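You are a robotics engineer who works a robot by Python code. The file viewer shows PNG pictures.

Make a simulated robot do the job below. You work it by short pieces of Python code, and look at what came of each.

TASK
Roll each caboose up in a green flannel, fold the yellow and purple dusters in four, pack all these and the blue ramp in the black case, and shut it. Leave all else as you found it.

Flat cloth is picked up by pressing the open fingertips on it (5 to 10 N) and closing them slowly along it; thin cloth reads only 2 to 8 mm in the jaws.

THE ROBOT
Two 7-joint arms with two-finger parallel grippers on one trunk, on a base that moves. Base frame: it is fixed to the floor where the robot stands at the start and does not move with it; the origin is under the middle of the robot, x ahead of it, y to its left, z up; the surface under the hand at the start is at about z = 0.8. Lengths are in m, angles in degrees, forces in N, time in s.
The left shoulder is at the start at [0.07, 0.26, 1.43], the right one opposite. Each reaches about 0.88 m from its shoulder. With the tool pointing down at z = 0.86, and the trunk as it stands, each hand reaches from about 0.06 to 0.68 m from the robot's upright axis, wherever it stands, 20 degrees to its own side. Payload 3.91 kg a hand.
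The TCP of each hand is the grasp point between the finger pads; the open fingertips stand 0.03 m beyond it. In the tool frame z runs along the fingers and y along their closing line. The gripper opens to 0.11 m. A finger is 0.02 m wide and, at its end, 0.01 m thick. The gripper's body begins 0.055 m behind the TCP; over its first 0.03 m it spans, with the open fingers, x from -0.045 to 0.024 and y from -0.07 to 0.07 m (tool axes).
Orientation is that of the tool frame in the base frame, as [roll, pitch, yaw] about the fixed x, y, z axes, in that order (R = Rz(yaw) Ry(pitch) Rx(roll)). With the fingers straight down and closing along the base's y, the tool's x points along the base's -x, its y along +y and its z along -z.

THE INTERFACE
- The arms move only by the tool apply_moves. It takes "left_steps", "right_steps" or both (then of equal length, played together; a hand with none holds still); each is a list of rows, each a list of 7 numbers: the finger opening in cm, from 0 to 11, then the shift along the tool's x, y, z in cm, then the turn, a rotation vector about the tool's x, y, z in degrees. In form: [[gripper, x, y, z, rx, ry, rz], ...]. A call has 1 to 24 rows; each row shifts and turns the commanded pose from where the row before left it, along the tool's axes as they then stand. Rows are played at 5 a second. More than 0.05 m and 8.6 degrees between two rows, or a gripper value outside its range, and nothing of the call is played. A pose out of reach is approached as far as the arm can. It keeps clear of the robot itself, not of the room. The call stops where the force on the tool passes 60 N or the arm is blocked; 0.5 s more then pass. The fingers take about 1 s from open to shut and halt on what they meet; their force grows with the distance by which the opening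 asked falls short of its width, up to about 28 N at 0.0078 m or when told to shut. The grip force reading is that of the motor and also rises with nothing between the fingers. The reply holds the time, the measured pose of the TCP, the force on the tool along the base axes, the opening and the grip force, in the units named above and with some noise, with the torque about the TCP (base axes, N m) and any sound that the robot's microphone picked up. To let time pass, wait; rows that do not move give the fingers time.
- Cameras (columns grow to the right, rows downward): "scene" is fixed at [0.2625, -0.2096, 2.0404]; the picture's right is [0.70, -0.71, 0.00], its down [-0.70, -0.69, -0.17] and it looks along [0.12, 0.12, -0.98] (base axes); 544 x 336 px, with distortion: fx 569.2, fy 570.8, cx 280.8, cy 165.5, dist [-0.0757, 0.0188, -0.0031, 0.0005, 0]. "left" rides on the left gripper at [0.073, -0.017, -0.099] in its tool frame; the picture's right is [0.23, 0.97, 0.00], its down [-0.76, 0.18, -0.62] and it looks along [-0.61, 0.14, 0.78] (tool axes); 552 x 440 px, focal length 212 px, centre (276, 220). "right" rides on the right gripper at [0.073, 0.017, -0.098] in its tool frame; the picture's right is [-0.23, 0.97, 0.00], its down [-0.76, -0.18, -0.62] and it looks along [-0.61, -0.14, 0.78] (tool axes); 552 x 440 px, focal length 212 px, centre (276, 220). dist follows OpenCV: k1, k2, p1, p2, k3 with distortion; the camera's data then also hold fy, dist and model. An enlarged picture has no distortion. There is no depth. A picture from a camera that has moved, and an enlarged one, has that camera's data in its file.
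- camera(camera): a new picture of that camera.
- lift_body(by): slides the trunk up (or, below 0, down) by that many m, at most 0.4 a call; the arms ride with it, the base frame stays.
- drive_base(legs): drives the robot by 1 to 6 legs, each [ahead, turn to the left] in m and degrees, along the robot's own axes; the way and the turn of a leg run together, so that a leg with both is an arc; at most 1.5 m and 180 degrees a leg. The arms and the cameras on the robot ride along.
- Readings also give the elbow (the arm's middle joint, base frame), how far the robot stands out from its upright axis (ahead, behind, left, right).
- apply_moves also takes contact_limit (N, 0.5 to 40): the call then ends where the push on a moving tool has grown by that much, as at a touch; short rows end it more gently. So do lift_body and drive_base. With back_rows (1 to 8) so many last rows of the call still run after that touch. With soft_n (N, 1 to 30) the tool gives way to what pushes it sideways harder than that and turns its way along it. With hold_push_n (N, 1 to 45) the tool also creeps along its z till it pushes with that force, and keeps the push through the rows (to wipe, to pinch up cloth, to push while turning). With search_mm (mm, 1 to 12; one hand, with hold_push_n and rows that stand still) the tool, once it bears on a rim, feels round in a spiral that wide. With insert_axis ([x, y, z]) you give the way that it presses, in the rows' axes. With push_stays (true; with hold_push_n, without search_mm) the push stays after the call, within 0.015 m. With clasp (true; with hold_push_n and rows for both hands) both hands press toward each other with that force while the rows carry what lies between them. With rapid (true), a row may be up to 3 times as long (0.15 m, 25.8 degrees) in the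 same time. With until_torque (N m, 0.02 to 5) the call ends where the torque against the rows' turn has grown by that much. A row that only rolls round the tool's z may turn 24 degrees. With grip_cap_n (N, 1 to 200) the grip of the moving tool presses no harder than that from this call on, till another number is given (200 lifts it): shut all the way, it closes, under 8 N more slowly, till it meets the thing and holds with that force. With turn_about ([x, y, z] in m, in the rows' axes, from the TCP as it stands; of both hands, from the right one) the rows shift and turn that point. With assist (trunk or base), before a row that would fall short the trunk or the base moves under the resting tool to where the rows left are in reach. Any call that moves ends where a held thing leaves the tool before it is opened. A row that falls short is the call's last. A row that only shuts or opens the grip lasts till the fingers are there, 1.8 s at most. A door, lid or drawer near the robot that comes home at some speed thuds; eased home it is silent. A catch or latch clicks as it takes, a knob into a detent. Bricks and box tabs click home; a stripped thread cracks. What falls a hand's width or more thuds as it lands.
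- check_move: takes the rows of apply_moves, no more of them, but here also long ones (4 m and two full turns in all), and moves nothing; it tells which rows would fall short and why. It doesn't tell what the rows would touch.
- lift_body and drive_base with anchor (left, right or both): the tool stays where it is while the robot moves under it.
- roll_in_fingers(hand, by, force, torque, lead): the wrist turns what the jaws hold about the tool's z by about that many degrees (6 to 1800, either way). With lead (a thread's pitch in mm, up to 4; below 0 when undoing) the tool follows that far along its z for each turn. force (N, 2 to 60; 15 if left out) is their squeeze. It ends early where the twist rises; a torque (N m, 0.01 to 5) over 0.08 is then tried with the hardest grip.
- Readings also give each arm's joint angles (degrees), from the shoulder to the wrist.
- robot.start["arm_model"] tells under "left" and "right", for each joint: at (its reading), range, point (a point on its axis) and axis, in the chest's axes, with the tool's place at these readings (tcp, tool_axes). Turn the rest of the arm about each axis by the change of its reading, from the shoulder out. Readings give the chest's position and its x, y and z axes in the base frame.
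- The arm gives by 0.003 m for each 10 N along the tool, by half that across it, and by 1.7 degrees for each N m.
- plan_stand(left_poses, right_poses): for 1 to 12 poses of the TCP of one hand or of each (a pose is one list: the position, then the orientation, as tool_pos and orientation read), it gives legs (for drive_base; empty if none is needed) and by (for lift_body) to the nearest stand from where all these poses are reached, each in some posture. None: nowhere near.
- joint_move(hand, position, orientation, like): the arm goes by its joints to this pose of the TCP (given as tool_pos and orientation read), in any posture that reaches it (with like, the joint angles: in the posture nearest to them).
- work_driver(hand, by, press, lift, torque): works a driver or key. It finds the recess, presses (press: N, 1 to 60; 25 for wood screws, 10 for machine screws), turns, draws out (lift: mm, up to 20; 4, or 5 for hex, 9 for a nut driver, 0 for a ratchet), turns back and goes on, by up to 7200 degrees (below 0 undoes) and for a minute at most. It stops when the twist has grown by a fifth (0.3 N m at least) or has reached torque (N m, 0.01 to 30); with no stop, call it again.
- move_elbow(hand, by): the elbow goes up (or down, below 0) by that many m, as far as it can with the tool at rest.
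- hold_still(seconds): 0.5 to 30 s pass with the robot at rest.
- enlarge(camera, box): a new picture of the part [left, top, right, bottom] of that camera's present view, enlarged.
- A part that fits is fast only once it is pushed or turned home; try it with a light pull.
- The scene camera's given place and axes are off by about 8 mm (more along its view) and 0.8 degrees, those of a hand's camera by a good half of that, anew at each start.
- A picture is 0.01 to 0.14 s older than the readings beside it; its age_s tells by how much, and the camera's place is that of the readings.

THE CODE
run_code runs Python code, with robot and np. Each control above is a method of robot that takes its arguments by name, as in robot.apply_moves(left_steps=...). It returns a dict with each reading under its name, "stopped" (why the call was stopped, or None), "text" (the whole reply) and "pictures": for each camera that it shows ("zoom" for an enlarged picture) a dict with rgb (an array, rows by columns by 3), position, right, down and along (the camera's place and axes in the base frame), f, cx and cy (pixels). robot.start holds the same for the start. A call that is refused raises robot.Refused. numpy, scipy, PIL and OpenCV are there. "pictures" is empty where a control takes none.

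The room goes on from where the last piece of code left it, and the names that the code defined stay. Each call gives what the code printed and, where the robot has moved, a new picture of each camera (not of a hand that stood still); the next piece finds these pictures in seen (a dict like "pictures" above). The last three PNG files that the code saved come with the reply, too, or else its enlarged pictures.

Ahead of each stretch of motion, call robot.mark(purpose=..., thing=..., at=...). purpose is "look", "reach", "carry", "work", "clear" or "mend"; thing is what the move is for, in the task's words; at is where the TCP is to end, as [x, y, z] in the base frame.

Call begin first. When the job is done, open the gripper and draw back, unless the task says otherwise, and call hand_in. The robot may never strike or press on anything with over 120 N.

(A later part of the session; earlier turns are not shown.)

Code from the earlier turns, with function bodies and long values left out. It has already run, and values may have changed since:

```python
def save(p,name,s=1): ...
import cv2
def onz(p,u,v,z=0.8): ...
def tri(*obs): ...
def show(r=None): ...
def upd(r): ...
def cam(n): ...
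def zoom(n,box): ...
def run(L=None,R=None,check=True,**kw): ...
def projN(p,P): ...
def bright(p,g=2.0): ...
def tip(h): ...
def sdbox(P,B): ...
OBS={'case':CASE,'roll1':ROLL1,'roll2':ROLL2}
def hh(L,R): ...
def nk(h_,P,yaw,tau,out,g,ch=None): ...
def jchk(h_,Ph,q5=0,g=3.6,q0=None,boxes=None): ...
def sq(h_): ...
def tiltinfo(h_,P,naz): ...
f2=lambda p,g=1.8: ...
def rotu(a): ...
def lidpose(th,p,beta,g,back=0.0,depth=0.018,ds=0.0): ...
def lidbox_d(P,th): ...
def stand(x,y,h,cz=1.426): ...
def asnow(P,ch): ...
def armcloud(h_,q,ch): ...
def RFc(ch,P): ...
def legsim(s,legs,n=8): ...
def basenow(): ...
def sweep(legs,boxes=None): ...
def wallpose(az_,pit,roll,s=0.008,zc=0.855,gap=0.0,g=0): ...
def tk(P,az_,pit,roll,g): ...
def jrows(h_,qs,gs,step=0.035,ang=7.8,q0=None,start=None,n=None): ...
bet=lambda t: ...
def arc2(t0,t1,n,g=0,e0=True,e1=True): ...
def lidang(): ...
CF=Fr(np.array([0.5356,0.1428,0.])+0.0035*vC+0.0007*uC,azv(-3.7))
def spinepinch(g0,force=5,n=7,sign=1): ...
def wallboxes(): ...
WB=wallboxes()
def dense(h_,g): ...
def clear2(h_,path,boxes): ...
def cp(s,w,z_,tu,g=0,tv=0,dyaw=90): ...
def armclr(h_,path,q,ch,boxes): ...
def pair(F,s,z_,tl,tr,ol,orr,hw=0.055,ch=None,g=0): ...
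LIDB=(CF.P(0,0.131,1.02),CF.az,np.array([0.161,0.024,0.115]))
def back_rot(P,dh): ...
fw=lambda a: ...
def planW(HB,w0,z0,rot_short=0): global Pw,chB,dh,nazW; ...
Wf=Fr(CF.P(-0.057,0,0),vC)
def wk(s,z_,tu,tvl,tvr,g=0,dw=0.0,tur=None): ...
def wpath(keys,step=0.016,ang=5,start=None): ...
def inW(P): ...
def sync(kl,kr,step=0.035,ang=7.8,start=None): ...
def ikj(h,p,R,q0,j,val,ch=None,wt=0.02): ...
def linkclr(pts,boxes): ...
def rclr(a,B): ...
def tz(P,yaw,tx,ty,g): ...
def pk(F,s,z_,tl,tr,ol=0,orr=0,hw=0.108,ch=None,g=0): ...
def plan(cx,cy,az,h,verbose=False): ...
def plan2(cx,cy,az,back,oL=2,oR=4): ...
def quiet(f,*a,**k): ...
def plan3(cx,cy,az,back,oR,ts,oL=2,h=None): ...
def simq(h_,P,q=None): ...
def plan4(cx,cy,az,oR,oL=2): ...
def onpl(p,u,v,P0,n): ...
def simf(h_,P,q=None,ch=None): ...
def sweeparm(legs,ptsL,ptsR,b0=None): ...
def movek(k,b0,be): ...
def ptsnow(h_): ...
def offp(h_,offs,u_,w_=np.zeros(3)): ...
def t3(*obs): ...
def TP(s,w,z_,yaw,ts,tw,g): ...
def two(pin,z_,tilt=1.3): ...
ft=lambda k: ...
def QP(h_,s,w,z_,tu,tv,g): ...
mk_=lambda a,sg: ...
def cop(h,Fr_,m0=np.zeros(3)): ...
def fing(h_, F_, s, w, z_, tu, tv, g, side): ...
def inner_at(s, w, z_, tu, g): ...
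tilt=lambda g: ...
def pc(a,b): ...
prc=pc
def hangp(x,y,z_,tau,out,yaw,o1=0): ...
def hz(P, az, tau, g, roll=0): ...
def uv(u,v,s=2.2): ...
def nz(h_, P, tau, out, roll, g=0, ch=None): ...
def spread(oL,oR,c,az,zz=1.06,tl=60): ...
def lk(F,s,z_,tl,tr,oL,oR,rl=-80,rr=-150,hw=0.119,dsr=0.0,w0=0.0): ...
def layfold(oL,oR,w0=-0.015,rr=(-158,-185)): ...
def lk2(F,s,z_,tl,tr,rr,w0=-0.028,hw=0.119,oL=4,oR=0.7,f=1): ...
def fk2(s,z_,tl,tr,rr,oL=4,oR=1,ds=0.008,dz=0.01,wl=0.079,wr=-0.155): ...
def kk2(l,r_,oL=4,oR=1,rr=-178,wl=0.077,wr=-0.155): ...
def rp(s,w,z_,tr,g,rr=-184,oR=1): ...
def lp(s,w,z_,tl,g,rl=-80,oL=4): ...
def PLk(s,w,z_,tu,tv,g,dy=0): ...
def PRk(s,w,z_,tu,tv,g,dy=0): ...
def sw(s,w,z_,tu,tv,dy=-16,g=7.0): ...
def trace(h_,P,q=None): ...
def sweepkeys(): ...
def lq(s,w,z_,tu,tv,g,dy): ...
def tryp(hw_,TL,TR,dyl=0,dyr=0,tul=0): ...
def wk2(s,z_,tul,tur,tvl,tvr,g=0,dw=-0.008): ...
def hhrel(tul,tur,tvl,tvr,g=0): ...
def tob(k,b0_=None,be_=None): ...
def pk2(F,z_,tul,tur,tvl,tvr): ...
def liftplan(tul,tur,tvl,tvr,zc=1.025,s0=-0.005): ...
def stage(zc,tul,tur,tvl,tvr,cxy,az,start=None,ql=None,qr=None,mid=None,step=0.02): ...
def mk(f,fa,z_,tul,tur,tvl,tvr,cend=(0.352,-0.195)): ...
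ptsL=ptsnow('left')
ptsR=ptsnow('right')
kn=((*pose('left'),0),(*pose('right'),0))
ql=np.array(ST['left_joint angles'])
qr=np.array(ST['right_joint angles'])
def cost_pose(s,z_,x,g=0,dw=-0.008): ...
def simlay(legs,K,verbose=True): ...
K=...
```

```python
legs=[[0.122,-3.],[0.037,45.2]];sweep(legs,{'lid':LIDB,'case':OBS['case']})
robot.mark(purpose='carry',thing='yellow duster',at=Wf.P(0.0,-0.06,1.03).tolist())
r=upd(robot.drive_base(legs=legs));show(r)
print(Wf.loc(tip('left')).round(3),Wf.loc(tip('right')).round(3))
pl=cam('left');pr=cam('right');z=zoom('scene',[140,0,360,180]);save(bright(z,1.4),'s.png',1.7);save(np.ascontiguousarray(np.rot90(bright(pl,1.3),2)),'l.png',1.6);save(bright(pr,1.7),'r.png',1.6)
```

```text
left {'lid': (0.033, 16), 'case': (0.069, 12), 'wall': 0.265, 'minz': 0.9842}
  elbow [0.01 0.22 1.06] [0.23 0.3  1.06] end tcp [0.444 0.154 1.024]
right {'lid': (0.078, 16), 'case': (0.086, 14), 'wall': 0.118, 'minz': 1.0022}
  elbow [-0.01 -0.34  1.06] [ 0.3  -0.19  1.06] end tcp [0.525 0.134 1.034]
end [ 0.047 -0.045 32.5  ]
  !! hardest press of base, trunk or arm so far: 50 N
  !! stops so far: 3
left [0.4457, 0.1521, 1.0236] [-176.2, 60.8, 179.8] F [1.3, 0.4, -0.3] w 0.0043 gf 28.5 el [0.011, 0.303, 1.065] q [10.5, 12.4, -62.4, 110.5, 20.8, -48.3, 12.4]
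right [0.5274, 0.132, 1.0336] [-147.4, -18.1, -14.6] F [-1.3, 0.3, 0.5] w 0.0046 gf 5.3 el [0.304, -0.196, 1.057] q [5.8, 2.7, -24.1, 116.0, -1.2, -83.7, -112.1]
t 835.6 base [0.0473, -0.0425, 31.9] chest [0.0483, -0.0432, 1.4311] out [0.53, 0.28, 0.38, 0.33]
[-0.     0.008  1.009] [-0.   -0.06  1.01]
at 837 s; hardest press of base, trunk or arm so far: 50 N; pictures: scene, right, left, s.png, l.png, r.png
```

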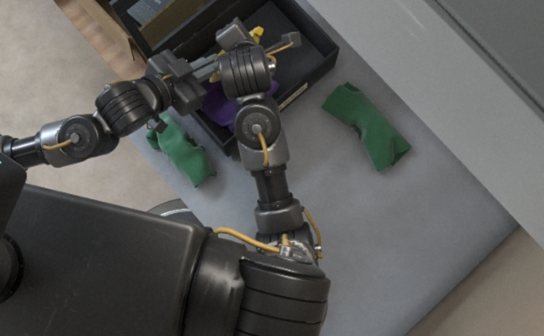

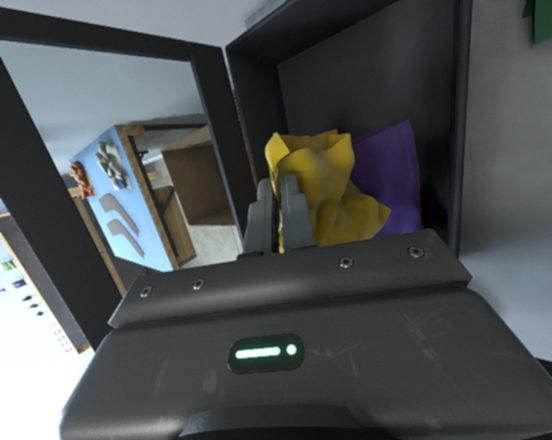

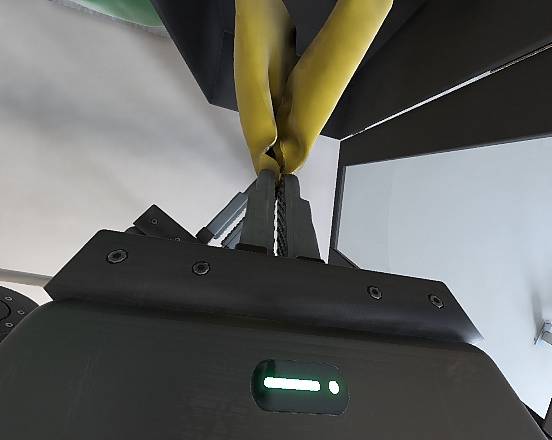

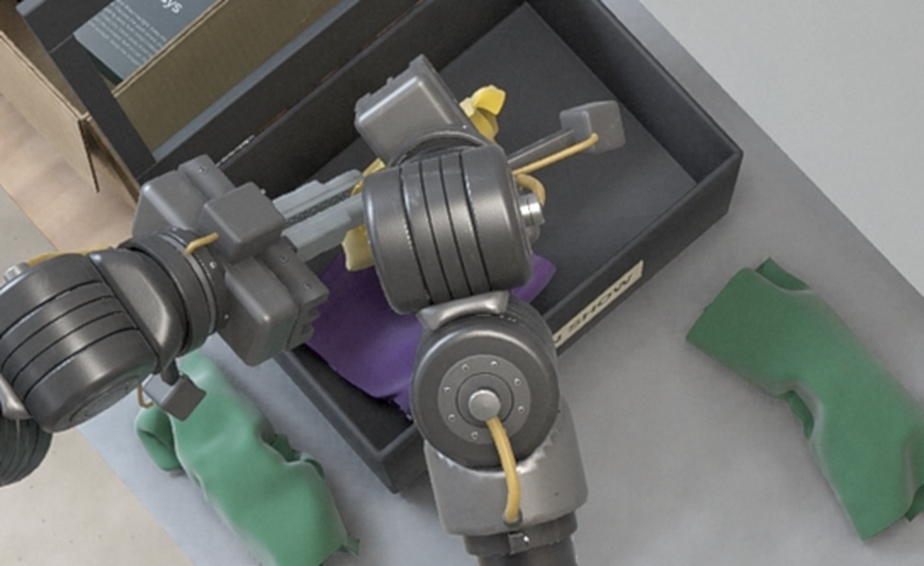

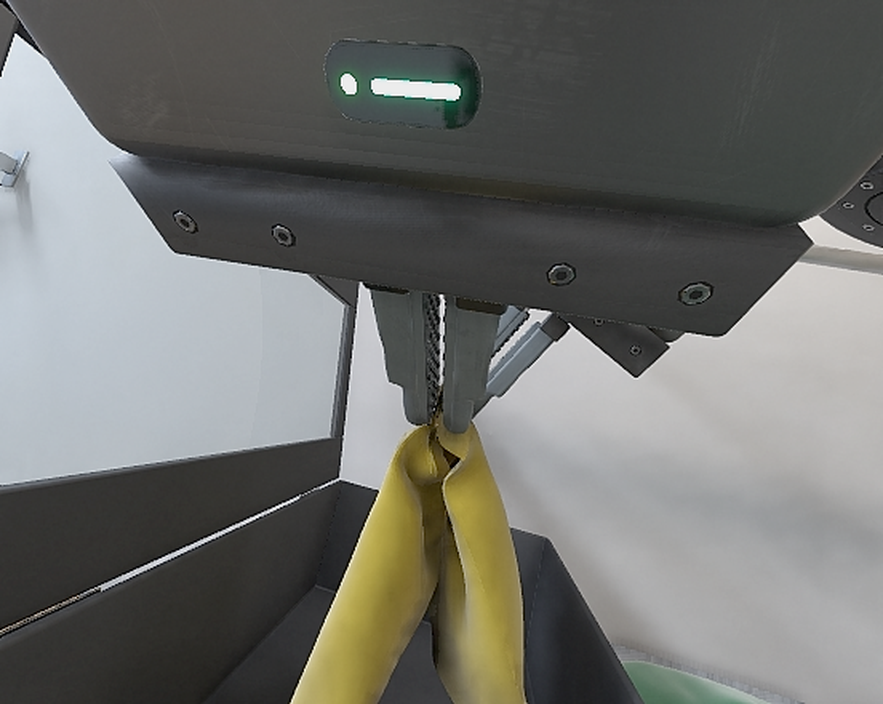

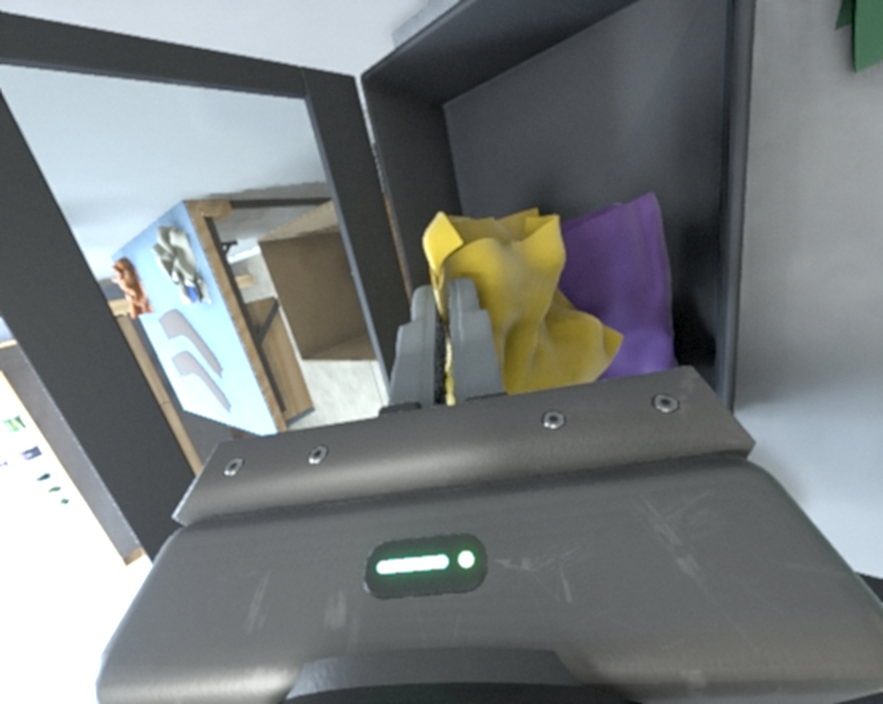

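```python
def overlay(p,segs,gain=1.5,s=1.6,rot=False):
    im=cv2.resize(bright(p,gain),None,fx=s,fy=s,interpolation=cv2.INTER_CUBIC)
    for a,b in segs:
        P=np.linspace(a,b,30);u,v=projN(p,P)
        for i in range(0,30):
            if np.isfinite(u[i]) and abs(u[i])<2000 and abs(v[i])<2000:cv2.circle(im,(int(u[i]*s),int(v[i]*s)),1,(255,0,0),-1)
    return np.ascontiguousarray(np.rot90(im,2)) if rot else im
cs=[CF.P(a,b,0.907) for a,b in((-0.155,-0.106),(0.154,-0.106),(0.154,0.107),(-0.155,0.107))]
segs=[(cs[i],cs[(i+1)%4]) for i in range(4)]+[(c,c-[0,0,0.104]) for c in cs]
save(overlay(pr,segs,1.7),'r.png');save(overlay(pl,segs,1.3,rot=True),'l.png')
zb1=zoom('right',[60,115,160,215]);save(bright(zb1,1.1),'b.png',1.5)
print([Wf.loc(c).round(3) for c in cs])
```

```text
[array([-0.106,  0.098,  0.907]), array([-0.106, -0.211,  0.907]), array([ 0.107, -0.211,  0.907]), array([0.107, 0.098, 0.907])]
at 837 s; hardest press of base, trunk or arm so far: 50 N; pictures: r.png, l.png, b.png
```

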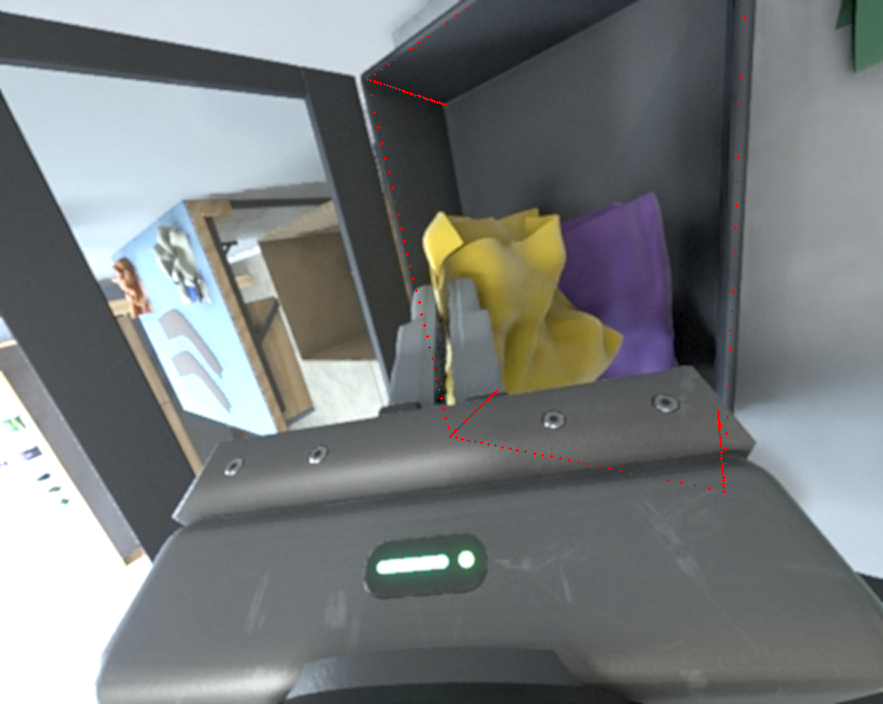

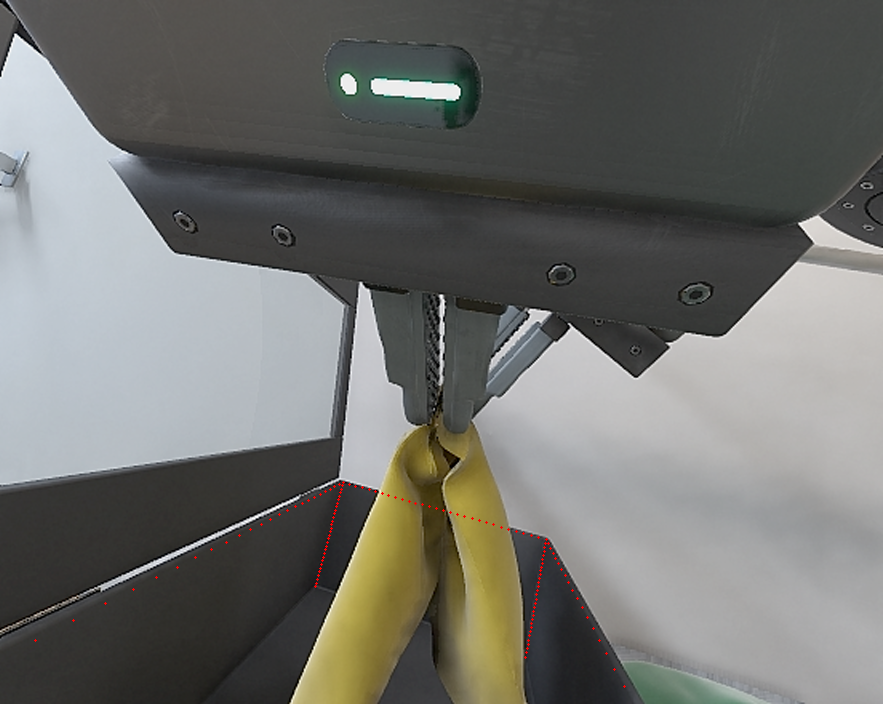

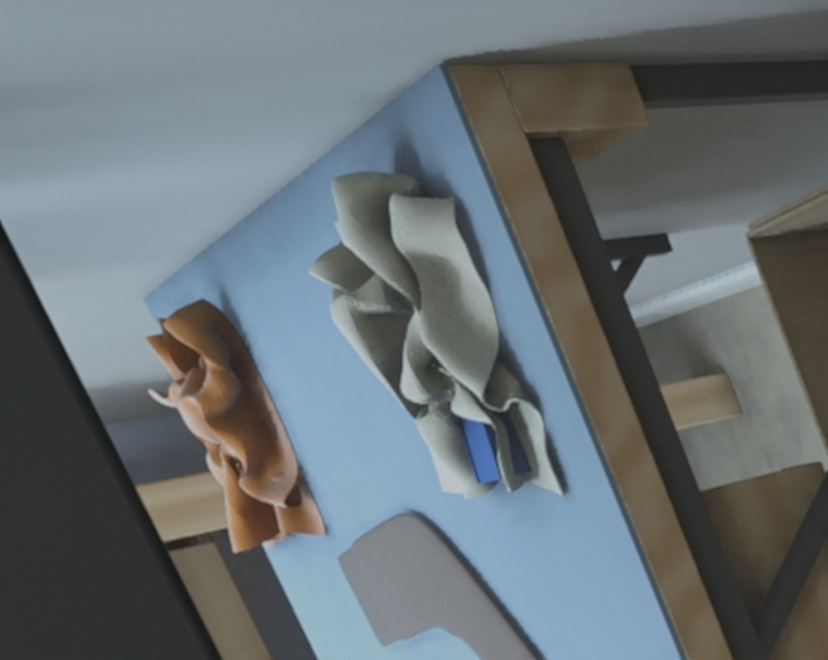

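```python
dw_=-0.025
K=[wk2(0.032,0.985,14,29,-58,-20,dw=-0.026),wk2(0.051,0.945,23,27,-52,-17,dw=dw_),wk2(0.012,0.917,13,19,-47,-12,dw=dw_),wk2(-0.026,0.865,0,11,-40,-7,dw=dw_)]
L3,R3=wpath(K[:2],step=0.018,ang=5.5);print(hh(L3,R3));simf('left',L3);simf('right',R3);clear2('left',L3,WB);clear2('right',R3,WB)
if hh(L3,R3).min()>=0.027:
    robot.mark(purpose='carry',thing='yellow duster',at=K[-1][1][0].tolist())
    r=run(L3,R3)
    zr=zoom('right',[190,60,440,260]);save(bright(zr,1.9),'r.png',1.5)
    zl=zoom('left',[130,0,450,240]);save(np.ascontiguousarray(np.rot90(bright(zl,1.4),2)),'l.png',1.5)
```

```text
[0.029 0.031 0.03  0.032 0.032 0.031 0.031]
left 7 err 0.0 j2 margin 19.0 near sing None j4 110.0 j5 23.0 45.0 j6 -49.0 -49.0 wall 0.763 {'lid': 0.074, 'rail': 0.336} end [ 13.   9. -70.  98.  45. -49. -18.] [0.04 0.29 1.07]
right 7 err 0.0 j2 margin 8.8 near sing 11.5 j4 115.0 j5 -2.0 1.0 j6 -84.0 -77.0 wall 0.289 {'lid': 0.092, 'rail': 0.145} end [  11.   -1.  -27.   98.   -2.  -77. -110.] [ 0.32 -0.16  1.07]
left {'near': (0.042, 7), 'far': (0.217, 7), 'front': (0.089, 7), 'back': (0.056, 7), 'lid': (0.011, 7), 'minz': 0.9283}
right {'near': (0.111, 7), 'far': (0.147, 7), 'front': (0.092, 7), 'back': (0.061, 7), 'lid': (0.031, 7), 'minz': 0.9386}
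left 7 rows; err 0.0 elbow [0.01 0.29 1.06] [0.04 0.31 1.07] j5pt y 0.15 j5 23.0 45.0 j6 -49.0 end q [ 13.   9. -70.  98.  45. -49. -18.]
right 7 rows; err 0.0 elbow [ 0.31 -0.19  1.06] [ 0.33 -0.16  1.07] j5pt y -0.01 j5 -2.0 1.0 j6 -84.0 end q [  11.   -1.  -27.   98.   -2.  -77. -110.]
check: every row is in reach
  !! hardest press of base, trunk or arm so far: 50 N
  !! stops so far: 3
left [0.4503, 0.1946, 0.9639] [145.8, 46.4, 150.2] F [-0.3, 0.3, 0.6] w 0.0043 gf 27.8 el [0.034, 0.286, 1.064] q [12.5, 8.4, -68.8, 98.3, 44.7, -49.0, -19.7]
right [0.5314, 0.184, 0.9724] [-151.7, -15.2, -11.7] F [-0.2, 0.0, 0.2] w 0.0043 gf 4.5 el [0.3219, -0.1601, 1.066] q [11.2, -0.3, -27.3, 98.4, -2.8, -76.9, -109.0]
t 838.5 base [0.0473, -0.0425, 31.9] chest [0.0479, -0.0441, 1.4311] out [0.56, 0.28, 0.35, 0.32]
at 839 s; hardest press of base, trunk or arm so far: 50 N; pictures: scene, right, left, r.png, l.png
```

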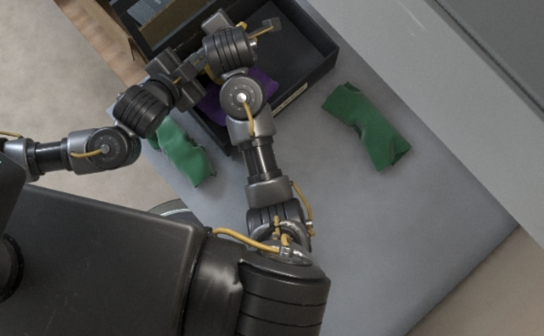

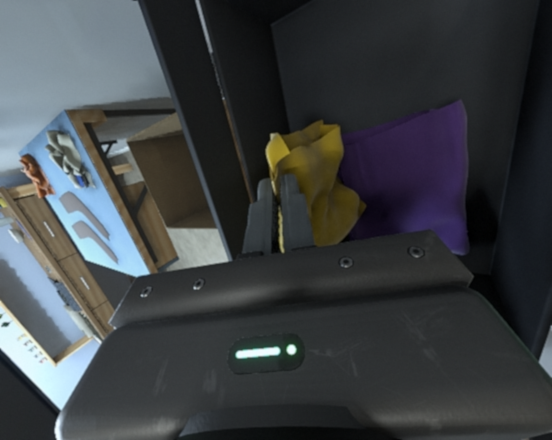

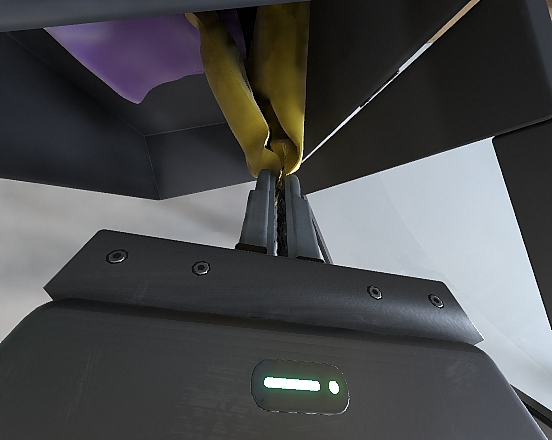

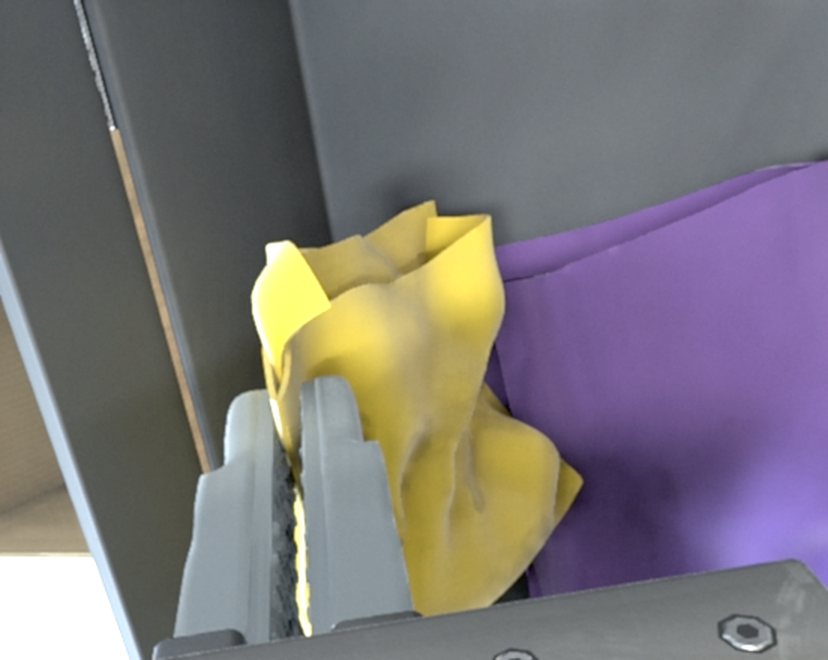

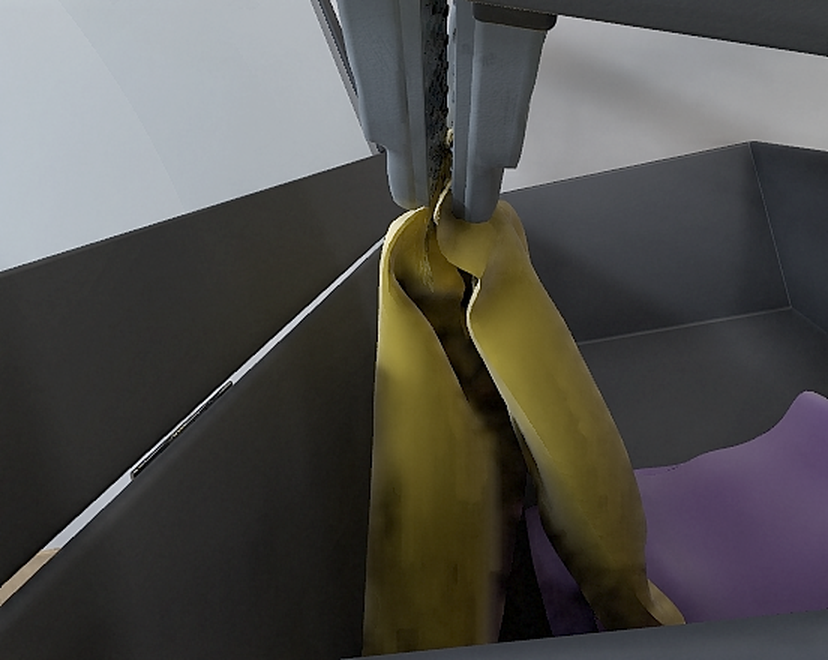

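```python
for nm,a in(('F-',(582,482)),('B-',(433,203)),('T-',(490,215))):print(nm,[Wf.loc(onz(zr,a[0]/1.5,a[1]/1.5,zz)).round(3) for zz in(0.805,0.82)])
H,W=zl['rgb'].shape[:2];X,e=tri((zr,582/1.5,482/1.5),(zl,W-685/1.5,H-622/1.5));print(Wf.loc(X).round(3),e)
K=[wk2(0.028,0.932,18,23,-50,-15,dw=dw_),wk2(-0.012,0.912,8,17,-46,-11.5,dw=dw_),wk2(-0.028,0.866,0,11,-40,-7,dw=dw_)]
L3,R3=wpath(K,step=0.014,ang=5.5);print(hh(L3,R3));simf('left',L3);simf('right',R3);trace('right',R3);clear2('left',L3,WB);clear2('right',R3,WB)
```

```text
F- [array([0.021, 0.012, 0.805]), array([0.018, 0.006, 0.82 ])]
B- [array([ 0.065, -0.099,  0.805]), array([ 0.06 , -0.098,  0.82 ])]
T- [array([ 0.045, -0.09 ,  0.805]), array([ 0.041, -0.09 ,  0.82 ])]
[0.017 0.004 0.825] [0.0003, 0.0003]
[0.03  0.03  0.031 0.031 0.031 0.031 0.03  0.03  0.029 0.029]
left 10 err 0.0 j2 margin 7.4 near sing None j4 98.0 j5 12.0 43.0 j6 -54.0 -49.0 wall 0.689 {'lid': 0.077, 'rail': 0.321} end [  5.  -1. -51.  87.  12. -52.   5.] [0.03 0.22 1.06]
right 10 err 0.0 j2 margin 5.7 near sing 5.7 j4 99.0 j5 -10.0 -4.0 j6 -87.0 -78.0 wall 0.317 {'lid': 0.095, 'rail': 0.138} end [   9.   -3.  -14.   89.  -10.  -86. -119.] [ 0.3  -0.16  1.06]
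[(9, -3, -77), (8, -5, -79), (8, -6, -81), (7, -7, -83), (6, -8, -84), (6, -9, -86), (6, -9, -86), (6, -10, -86), (6, -10, -86), (6, -10, -85)]
left {'near': (0.018, 10), 'far': (0.211, 10), 'front': (0.011, 10), 'back': (0.06, 1), 'lid': (0.016, 1), 'minz': 0.8593}
right {'near': (0.104, 10), 'far': (0.105, 10), 'front': (0.023, 10), 'back': (0.065, 1), 'lid': (0.036, 1), 'minz': 0.8632}
at 839 s; hardest press of base, trunk or arm so far: 50 N; pictures: none, as the robot has not moved
```

```python
prc(284,303)
```

```text
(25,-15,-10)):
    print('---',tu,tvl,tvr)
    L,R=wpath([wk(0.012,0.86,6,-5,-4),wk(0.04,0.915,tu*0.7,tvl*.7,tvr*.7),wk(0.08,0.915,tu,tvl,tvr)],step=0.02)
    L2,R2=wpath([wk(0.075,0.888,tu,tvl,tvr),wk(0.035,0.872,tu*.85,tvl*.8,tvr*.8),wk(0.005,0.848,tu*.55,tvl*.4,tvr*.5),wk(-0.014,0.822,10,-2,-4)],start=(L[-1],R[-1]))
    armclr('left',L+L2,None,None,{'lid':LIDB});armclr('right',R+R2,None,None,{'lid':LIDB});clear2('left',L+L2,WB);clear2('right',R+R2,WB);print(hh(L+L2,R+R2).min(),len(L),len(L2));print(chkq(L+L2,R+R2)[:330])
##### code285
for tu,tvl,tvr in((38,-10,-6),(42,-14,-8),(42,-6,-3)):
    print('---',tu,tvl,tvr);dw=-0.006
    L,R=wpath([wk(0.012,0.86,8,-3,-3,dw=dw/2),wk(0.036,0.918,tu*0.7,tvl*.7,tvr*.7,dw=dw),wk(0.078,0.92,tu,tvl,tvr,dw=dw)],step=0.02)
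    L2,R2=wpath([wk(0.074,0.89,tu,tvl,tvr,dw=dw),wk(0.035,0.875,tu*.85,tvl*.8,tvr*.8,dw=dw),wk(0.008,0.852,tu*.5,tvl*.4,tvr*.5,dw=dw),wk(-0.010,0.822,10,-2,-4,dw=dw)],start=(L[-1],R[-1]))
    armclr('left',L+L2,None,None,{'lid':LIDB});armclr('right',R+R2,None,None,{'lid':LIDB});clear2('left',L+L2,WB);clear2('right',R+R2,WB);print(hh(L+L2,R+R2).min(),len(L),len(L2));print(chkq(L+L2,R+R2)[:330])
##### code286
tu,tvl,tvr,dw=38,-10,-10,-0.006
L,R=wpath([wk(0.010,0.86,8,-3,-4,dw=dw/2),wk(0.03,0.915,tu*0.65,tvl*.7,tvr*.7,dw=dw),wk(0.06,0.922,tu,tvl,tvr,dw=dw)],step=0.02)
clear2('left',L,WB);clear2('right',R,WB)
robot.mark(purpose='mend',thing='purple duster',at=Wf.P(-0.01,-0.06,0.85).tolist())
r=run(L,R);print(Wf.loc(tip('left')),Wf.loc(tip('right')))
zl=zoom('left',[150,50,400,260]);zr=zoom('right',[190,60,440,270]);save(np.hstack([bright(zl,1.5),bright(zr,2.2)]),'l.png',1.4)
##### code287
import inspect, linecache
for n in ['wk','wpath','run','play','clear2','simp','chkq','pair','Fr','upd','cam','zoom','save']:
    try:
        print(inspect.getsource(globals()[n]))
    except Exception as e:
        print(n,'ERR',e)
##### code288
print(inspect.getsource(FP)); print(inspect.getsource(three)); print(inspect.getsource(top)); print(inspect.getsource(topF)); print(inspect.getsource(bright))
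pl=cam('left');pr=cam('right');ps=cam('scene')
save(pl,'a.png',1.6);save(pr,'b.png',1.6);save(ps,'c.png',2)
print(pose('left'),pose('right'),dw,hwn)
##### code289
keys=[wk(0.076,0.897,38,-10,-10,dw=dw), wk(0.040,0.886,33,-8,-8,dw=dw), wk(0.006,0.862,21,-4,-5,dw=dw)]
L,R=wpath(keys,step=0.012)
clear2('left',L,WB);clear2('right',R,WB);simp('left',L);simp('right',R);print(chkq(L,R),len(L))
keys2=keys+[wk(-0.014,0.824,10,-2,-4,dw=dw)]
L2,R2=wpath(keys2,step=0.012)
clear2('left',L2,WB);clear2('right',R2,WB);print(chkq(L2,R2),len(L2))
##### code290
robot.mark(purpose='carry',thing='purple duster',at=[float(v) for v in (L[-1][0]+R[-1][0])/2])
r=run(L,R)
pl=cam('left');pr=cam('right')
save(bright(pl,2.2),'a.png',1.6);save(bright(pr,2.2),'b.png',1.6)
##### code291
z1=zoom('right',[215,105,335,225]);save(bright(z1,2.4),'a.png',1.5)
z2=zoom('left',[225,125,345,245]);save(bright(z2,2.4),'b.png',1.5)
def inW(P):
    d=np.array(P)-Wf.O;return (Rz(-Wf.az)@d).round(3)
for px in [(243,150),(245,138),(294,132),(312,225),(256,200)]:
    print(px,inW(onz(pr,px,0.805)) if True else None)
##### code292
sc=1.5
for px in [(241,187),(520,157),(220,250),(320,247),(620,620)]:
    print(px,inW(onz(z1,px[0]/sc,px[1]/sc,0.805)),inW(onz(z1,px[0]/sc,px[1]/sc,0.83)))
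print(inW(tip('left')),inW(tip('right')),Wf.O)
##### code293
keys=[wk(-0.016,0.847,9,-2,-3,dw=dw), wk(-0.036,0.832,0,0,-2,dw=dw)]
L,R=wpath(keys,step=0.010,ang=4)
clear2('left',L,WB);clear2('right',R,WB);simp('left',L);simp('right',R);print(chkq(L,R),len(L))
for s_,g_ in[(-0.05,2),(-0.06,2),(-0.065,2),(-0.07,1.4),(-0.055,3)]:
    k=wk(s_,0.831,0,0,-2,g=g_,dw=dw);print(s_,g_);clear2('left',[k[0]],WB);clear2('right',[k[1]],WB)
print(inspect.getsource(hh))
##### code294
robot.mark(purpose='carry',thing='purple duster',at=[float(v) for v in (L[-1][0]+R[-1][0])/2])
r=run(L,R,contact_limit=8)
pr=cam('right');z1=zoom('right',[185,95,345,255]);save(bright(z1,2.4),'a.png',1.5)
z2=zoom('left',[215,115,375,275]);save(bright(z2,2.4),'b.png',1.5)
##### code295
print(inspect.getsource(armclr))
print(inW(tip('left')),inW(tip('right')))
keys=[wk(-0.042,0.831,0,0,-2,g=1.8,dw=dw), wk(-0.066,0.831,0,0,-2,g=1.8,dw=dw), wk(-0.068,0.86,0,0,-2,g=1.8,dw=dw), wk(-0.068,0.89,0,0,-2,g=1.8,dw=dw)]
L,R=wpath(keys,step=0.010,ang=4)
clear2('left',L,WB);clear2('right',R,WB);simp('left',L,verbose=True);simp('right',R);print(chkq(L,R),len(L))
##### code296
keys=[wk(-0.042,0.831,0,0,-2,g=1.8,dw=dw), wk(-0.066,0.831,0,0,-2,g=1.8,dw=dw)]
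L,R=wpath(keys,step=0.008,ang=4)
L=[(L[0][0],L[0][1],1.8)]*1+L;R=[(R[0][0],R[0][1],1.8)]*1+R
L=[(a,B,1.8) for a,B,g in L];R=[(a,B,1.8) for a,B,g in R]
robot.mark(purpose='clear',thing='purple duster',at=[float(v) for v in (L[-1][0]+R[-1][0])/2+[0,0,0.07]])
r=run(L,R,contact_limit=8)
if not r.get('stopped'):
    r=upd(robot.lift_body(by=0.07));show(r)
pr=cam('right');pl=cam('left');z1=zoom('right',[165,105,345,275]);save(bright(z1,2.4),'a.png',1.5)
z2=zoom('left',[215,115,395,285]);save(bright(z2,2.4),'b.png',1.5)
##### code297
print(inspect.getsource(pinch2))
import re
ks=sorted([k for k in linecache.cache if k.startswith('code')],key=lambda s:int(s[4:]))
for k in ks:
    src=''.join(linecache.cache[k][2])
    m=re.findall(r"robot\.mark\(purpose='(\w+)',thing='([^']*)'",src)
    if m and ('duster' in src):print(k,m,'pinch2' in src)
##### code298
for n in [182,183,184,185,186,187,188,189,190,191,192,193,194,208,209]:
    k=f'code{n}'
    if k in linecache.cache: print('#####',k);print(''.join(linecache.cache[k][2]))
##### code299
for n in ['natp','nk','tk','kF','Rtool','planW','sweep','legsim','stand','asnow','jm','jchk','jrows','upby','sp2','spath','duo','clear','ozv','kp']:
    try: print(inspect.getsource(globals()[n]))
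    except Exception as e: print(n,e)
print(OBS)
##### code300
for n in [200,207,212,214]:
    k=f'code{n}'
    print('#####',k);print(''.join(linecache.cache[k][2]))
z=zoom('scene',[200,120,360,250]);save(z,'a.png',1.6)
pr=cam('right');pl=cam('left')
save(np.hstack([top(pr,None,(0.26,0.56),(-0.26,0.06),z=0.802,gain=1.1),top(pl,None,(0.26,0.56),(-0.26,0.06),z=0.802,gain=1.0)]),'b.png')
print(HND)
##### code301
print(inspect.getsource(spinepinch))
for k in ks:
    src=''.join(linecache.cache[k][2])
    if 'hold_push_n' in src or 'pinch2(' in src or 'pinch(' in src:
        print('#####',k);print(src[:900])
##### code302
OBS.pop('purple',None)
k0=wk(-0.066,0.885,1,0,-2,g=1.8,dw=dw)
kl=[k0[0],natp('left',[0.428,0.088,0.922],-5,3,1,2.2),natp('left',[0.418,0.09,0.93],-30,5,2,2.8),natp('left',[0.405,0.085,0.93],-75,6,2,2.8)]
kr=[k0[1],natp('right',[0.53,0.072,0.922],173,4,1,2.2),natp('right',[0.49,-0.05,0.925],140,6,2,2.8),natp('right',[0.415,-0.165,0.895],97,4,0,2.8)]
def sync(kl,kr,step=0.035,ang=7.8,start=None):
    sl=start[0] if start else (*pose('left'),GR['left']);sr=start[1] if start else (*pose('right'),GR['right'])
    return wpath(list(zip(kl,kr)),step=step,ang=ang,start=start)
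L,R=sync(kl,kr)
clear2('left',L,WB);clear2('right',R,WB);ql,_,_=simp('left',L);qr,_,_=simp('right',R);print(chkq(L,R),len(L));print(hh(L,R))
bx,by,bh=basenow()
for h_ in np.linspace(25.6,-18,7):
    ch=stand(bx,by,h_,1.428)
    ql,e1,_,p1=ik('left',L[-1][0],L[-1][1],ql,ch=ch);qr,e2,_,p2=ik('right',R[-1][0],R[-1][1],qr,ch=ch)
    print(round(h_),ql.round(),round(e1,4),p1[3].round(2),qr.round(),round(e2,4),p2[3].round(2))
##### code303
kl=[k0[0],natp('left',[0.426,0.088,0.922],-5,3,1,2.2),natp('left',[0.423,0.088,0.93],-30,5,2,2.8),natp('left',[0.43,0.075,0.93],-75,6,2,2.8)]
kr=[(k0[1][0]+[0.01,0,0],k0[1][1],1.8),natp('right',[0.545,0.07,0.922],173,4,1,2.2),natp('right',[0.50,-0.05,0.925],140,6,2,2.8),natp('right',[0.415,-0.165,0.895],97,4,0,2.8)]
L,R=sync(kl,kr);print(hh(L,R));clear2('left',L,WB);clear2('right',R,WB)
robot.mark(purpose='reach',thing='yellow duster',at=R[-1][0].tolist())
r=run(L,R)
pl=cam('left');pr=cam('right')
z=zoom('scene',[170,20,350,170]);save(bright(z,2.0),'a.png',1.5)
at 839 s; hardest press of base, trunk or arm so far: 50 N; pictures: none, as the robot has not moved
```

```python
prc(332,344)
```

```text
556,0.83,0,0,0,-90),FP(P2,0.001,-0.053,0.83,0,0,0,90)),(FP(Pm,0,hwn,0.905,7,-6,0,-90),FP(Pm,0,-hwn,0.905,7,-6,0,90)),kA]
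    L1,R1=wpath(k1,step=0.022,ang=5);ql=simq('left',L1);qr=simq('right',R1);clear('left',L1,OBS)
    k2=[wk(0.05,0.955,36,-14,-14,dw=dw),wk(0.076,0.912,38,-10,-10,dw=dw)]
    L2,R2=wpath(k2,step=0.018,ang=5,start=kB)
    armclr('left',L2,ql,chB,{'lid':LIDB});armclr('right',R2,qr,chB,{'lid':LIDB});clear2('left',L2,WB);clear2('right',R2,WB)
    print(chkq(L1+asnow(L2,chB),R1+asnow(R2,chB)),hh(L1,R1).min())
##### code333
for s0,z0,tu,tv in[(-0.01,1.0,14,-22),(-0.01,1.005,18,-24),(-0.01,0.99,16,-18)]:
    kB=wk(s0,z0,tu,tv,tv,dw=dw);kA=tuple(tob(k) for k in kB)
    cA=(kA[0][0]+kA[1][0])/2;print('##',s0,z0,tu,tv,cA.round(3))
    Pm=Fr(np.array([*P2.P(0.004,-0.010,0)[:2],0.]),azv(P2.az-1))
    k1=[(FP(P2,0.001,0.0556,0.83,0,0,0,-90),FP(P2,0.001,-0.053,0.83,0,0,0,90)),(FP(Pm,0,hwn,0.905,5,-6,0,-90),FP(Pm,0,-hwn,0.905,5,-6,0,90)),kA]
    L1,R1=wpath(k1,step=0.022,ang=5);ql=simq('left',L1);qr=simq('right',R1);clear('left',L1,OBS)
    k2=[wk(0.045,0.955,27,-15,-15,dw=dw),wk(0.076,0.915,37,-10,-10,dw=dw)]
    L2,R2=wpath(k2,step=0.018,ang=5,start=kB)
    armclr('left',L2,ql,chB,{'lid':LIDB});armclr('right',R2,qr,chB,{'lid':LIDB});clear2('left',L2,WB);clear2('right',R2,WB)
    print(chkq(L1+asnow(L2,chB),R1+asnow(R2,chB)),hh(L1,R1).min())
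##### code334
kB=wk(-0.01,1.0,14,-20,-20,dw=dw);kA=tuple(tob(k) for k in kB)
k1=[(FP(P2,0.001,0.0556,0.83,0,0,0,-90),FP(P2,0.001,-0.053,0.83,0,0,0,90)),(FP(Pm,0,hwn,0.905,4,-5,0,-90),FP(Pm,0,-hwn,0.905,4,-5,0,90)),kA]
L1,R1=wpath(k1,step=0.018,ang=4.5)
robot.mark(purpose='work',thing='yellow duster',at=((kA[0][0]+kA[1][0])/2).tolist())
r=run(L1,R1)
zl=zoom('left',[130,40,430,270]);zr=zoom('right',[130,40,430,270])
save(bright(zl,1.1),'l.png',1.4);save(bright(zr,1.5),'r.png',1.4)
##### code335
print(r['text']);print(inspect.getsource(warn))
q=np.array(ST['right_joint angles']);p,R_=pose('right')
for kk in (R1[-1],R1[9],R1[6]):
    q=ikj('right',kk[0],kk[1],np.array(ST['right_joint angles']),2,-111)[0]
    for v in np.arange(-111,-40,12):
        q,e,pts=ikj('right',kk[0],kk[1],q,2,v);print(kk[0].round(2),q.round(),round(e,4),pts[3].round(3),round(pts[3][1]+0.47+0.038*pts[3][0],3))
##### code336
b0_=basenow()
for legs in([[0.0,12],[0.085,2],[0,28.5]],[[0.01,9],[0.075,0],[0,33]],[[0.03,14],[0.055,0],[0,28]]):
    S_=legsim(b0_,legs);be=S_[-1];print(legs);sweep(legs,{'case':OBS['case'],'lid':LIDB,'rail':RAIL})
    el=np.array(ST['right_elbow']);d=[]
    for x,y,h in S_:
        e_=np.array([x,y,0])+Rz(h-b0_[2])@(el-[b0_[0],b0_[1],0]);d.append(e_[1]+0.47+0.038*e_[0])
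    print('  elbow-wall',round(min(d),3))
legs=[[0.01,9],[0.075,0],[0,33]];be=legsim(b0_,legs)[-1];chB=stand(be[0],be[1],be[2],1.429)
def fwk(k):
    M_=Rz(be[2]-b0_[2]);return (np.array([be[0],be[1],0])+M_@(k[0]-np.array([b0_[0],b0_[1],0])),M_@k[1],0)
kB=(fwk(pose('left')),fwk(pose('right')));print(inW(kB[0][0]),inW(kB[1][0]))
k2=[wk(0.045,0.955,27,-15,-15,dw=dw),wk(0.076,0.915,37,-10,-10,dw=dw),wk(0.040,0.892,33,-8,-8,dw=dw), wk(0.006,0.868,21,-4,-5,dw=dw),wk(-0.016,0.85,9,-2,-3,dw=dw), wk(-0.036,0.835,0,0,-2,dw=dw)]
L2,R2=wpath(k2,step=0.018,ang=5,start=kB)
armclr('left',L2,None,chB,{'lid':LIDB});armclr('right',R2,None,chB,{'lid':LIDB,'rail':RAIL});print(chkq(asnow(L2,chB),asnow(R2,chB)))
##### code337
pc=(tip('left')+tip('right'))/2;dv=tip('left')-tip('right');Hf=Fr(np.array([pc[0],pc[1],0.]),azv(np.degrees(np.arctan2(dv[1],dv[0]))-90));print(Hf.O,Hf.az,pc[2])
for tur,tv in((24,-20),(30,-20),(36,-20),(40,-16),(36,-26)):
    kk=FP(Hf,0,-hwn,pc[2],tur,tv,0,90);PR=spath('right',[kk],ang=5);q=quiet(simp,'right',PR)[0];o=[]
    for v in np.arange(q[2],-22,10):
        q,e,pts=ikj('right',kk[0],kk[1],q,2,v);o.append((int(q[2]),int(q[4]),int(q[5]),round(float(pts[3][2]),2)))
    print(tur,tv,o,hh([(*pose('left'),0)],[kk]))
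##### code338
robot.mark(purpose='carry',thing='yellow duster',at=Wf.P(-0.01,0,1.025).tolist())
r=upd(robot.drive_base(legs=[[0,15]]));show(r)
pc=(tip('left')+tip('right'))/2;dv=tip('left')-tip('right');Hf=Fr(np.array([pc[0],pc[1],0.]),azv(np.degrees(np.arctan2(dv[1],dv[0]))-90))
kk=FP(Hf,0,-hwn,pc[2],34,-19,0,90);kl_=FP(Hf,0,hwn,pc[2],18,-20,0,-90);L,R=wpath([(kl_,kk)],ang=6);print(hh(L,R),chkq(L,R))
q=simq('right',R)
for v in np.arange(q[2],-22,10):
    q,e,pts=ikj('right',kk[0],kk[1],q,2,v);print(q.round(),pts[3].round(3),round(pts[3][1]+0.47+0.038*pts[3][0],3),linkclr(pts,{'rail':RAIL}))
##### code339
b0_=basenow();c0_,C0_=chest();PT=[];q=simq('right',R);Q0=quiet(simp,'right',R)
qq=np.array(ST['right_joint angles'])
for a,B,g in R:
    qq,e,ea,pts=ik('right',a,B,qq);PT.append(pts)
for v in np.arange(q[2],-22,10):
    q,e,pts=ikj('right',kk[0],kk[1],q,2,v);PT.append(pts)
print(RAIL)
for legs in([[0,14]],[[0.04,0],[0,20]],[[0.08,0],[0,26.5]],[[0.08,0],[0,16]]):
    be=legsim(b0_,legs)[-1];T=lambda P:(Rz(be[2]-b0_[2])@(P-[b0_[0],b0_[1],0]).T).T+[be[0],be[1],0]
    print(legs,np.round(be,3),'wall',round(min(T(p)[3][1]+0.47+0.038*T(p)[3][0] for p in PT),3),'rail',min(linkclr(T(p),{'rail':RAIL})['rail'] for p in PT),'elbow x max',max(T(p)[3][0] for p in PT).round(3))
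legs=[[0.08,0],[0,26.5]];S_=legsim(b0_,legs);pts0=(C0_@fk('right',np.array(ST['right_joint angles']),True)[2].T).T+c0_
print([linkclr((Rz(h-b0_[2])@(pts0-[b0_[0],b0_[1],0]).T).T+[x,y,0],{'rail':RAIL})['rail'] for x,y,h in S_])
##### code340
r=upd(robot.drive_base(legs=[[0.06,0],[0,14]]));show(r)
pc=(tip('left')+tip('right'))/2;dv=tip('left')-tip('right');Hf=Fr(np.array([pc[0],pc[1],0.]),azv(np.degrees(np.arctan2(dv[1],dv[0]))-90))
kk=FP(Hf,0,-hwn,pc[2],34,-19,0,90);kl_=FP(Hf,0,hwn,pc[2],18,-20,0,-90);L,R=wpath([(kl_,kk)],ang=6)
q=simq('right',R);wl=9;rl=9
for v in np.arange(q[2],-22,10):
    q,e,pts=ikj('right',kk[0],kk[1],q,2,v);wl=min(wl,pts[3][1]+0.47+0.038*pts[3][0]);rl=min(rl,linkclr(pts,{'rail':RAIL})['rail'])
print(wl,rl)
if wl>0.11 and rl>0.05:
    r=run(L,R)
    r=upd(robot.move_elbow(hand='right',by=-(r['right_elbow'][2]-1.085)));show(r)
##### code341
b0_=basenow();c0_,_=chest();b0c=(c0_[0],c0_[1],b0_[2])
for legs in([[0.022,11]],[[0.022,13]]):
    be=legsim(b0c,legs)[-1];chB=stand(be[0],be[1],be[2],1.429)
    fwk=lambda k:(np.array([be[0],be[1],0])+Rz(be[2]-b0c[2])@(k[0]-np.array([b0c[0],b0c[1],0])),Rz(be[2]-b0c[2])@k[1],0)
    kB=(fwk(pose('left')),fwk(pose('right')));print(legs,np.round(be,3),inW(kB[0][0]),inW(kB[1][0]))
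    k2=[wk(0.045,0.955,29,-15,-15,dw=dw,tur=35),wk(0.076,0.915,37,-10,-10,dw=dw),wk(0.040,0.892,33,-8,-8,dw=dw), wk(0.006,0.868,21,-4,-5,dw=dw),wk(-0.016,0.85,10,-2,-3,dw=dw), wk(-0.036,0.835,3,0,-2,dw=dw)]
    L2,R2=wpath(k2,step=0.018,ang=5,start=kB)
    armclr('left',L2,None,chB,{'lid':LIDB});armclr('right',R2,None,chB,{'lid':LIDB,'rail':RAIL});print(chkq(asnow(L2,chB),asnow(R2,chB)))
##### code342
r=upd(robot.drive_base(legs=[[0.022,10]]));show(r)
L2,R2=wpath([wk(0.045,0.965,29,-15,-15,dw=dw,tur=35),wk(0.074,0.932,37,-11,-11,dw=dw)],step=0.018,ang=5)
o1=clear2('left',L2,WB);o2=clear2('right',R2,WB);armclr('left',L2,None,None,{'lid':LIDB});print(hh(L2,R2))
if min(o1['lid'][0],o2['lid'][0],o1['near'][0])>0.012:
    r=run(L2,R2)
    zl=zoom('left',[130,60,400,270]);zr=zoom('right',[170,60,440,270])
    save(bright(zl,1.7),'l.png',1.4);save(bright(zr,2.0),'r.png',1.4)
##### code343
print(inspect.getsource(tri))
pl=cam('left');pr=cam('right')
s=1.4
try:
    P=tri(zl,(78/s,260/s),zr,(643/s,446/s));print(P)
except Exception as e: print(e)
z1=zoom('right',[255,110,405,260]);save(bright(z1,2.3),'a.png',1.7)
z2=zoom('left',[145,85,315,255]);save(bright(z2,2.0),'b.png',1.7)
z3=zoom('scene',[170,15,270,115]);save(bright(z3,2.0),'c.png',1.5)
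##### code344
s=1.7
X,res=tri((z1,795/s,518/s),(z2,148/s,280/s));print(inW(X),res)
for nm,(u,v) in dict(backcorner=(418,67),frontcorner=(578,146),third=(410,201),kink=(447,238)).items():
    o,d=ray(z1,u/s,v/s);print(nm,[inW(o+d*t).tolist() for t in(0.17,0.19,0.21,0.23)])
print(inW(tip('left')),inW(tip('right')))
at 839 s; hardest press of base, trunk or arm so far: 50 N; pictures: none, as the robot has not moved
```

```python
for s_,tul,tur,tvl,tvr in((0.07,34,36,-52,-19),(0.078,42,40,-52,-20),(0.085,48,44,-50,-19),(0.08,40,42,-46,-15),(0.088,46,46,-44,-14),(0.09,50,50,-50,-20)):
    k=wk2(s_,0.945,tul,tur,tvl,tvr,dw=dw_);L3,R3=wpath([k],step=0.014,ang=5.5);print('##',s_,tul,tur,tvl,tvr,'hh',hh(L3,R3).min())
    simf('left',L3);simf('right',R3);a=quiet(clear2,'left',L3,WB);b=quiet(clear2,'right',R3,WB);print('   ',a['lid'],a['near'],b['lid'],b['front'])
```

```text
## 0.07 34 36 -52 -19 hh 0.027
left 4 err 0.0 j2 margin 17.8 near sing None j4 98.0 j5 47.0 55.0 j6 -48.0 -44.0 wall 0.755 {'lid': 0.075, 'rail': 0.335} end [ 14.   8. -73.  94.  55. -44. -31.] [0.04 0.28 1.07]
right 4 err 0.0 j2 margin 8.3 near sing None j4 98.0 j5 -3.0 -2.0 j6 -75.0 -65.0 wall 0.316 {'lid': 0.094, 'rail': 0.152} end [   9.   -1.  -27.   97.   -2.  -65. -108.] [ 0.31 -0.17  1.06]
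    (0.004, 4) (0.027, 4) (0.025, 4) (0.092, 1)
## 0.078 42 40 -52 -20 hh 0.025
left 5 err 0.0 j2 margin 16.5 near sing None j4 97.0 j5 48.0 61.0 j6 -48.0 -40.0 wall 0.748 {'lid': 0.076, 'rail': 0.335} end [ 14.   6. -75.  91.  61. -40. -39.] [0.05 0.28 1.07]
right 5 err 0.0 j2 margin 8.0 near sing None j4 98.0 j5 -3.0 -2.0 j6 -75.0 -60.0 wall 0.313 {'lid': 0.094, 'rail': 0.152} end [   8.   -1.  -27.   96.   -2.  -60. -107.] [ 0.3  -0.17  1.06]
    (0.005, 5) (0.017, 5) (0.023, 5) (0.092, 1)
## 0.085 48 44 -50 -19 hh 0.024
left 6 err 0.0 j2 margin 14.4 near sing None j4 97.0 j5 48.0 67.0 j6 -48.0 -39.0 wall 0.738 {'lid': 0.076, 'rail': 0.335} end [ 15.   4. -77.  87.  67. -39. -45.] [0.06 0.27 1.07]
right 6 err 0.0 j2 margin 5.5 near sing None j4 98.0 j5 -7.0 -3.0 j6 -75.0 -55.0 wall 0.317 {'lid': 0.095, 'rail': 0.151} end [   6.   -3.  -22.   95.   -7.  -55. -107.] [ 0.29 -0.16  1.06]
    (0.008, 6) (0.013, 6) (0.02, 6) (0.092, 1)
## 0.08 40 42 -46 -15 hh 0.025
left 5 err 0.0 j2 margin 13.6 near sing None j4 97.0 j5 48.0 66.0 j6 -49.0 -47.0 wall 0.735 {'lid': 0.075, 'rail': 0.325} end [ 15.   3. -75.  90.  66. -47. -43.] [0.07 0.26 1.07]
right 5 err 0.0 j2 margin 0.9 near sing None j4 98.0 j5 -18.0 -4.0 j6 -75.0 -60.0 wall 0.324 {'lid': 0.096, 'rail': 0.15} end [   6.   -8.  -12.   95.  -18.  -60. -108.] [ 0.28 -0.14  1.06]
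    (0.006, 5) (0.027, 5) (0.025, 5) (0.092, 1)
## 0.088 46 46 -44 -14 hh 0.024
left 6 err 0.0 j2 margin 11.4 near sing None j4 97.0 j5 48.0 72.0 j6 -49.0 -45.0 wall 0.724 {'lid': 0.076, 'rail': 0.323} end [ 16.   1. -76.  86.  72. -45. -50.] [0.08 0.25 1.07]
right 6 err 0.0 j2 margin -0.0 near sing None j4 98.0 j5 -24.0 -5.0 j6 -75.0 -55.0 wall 0.325 {'lid': 0.096, 'rail': 0.15} end [   6.   -8.   -9.   93.  -24.  -55. -106.] [ 0.27 -0.14  1.06]
    (0.008, 5) (0.022, 6) (0.018, 6) (0.092, 6)
## 0.09 50 50 -50 -20 hh 0.022
left 6 err 0.0 j2 margin 14.5 near sing None j4 97.0 j5 48.0 67.0 j6 -48.0 -38.0 wall 0.739 {'lid': 0.076, 'rail': 0.335} end [ 15.   4. -77.  86.  67. -38. -46.] [0.06 0.27 1.07]
right 6 err 0.0 j2 margin 5.2 near sing None j4 98.0 j5 -9.0 -3.0 j6 -74.0 -47.0 wall 0.31 {'lid': 0.096, 'rail': 0.152} end [   5.   -3.  -20.   94.   -9.  -47. -106.] [ 0.28 -0.17  1.06]
    (0.006, 6) (0.011, 6) (0.015, 6) (0.085, 6)
at 839 s; hardest press of base, trunk or arm so far: 50 N; pictures: none, as the robot has not moved
```

```python
pl=cam('left');pr=cam('right')
def lidrim(th,s0=0.113,z0=0.907,Lr=0.222):
    d=np.array([-np.cos(np.radians(th)),np.sin(np.radians(th))]);P=lambda w,l:Wf.P(s0+d[0]*l,w,z0+d[1]*l)
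    return [(P(0.102,0),P(0.102,Lr)),(P(-0.215,0),P(-0.215,Lr)),(P(0.102,Lr),P(-0.215,Lr)),(P(0.102,0),P(-0.215,0))]
save(overlay(pr,lidrim(100),1.9),'r.png');save(overlay(pl,lidrim(100),1.5,rot=True),'l.png')
z=zoom('scene',[90,0,300,130]);save(overlay(z,lidrim(100),1.7),'s.png')
```

```text
at 839 s; hardest press of base, trunk or arm so far: 50 N; pictures: r.png, l.png, s.png
```

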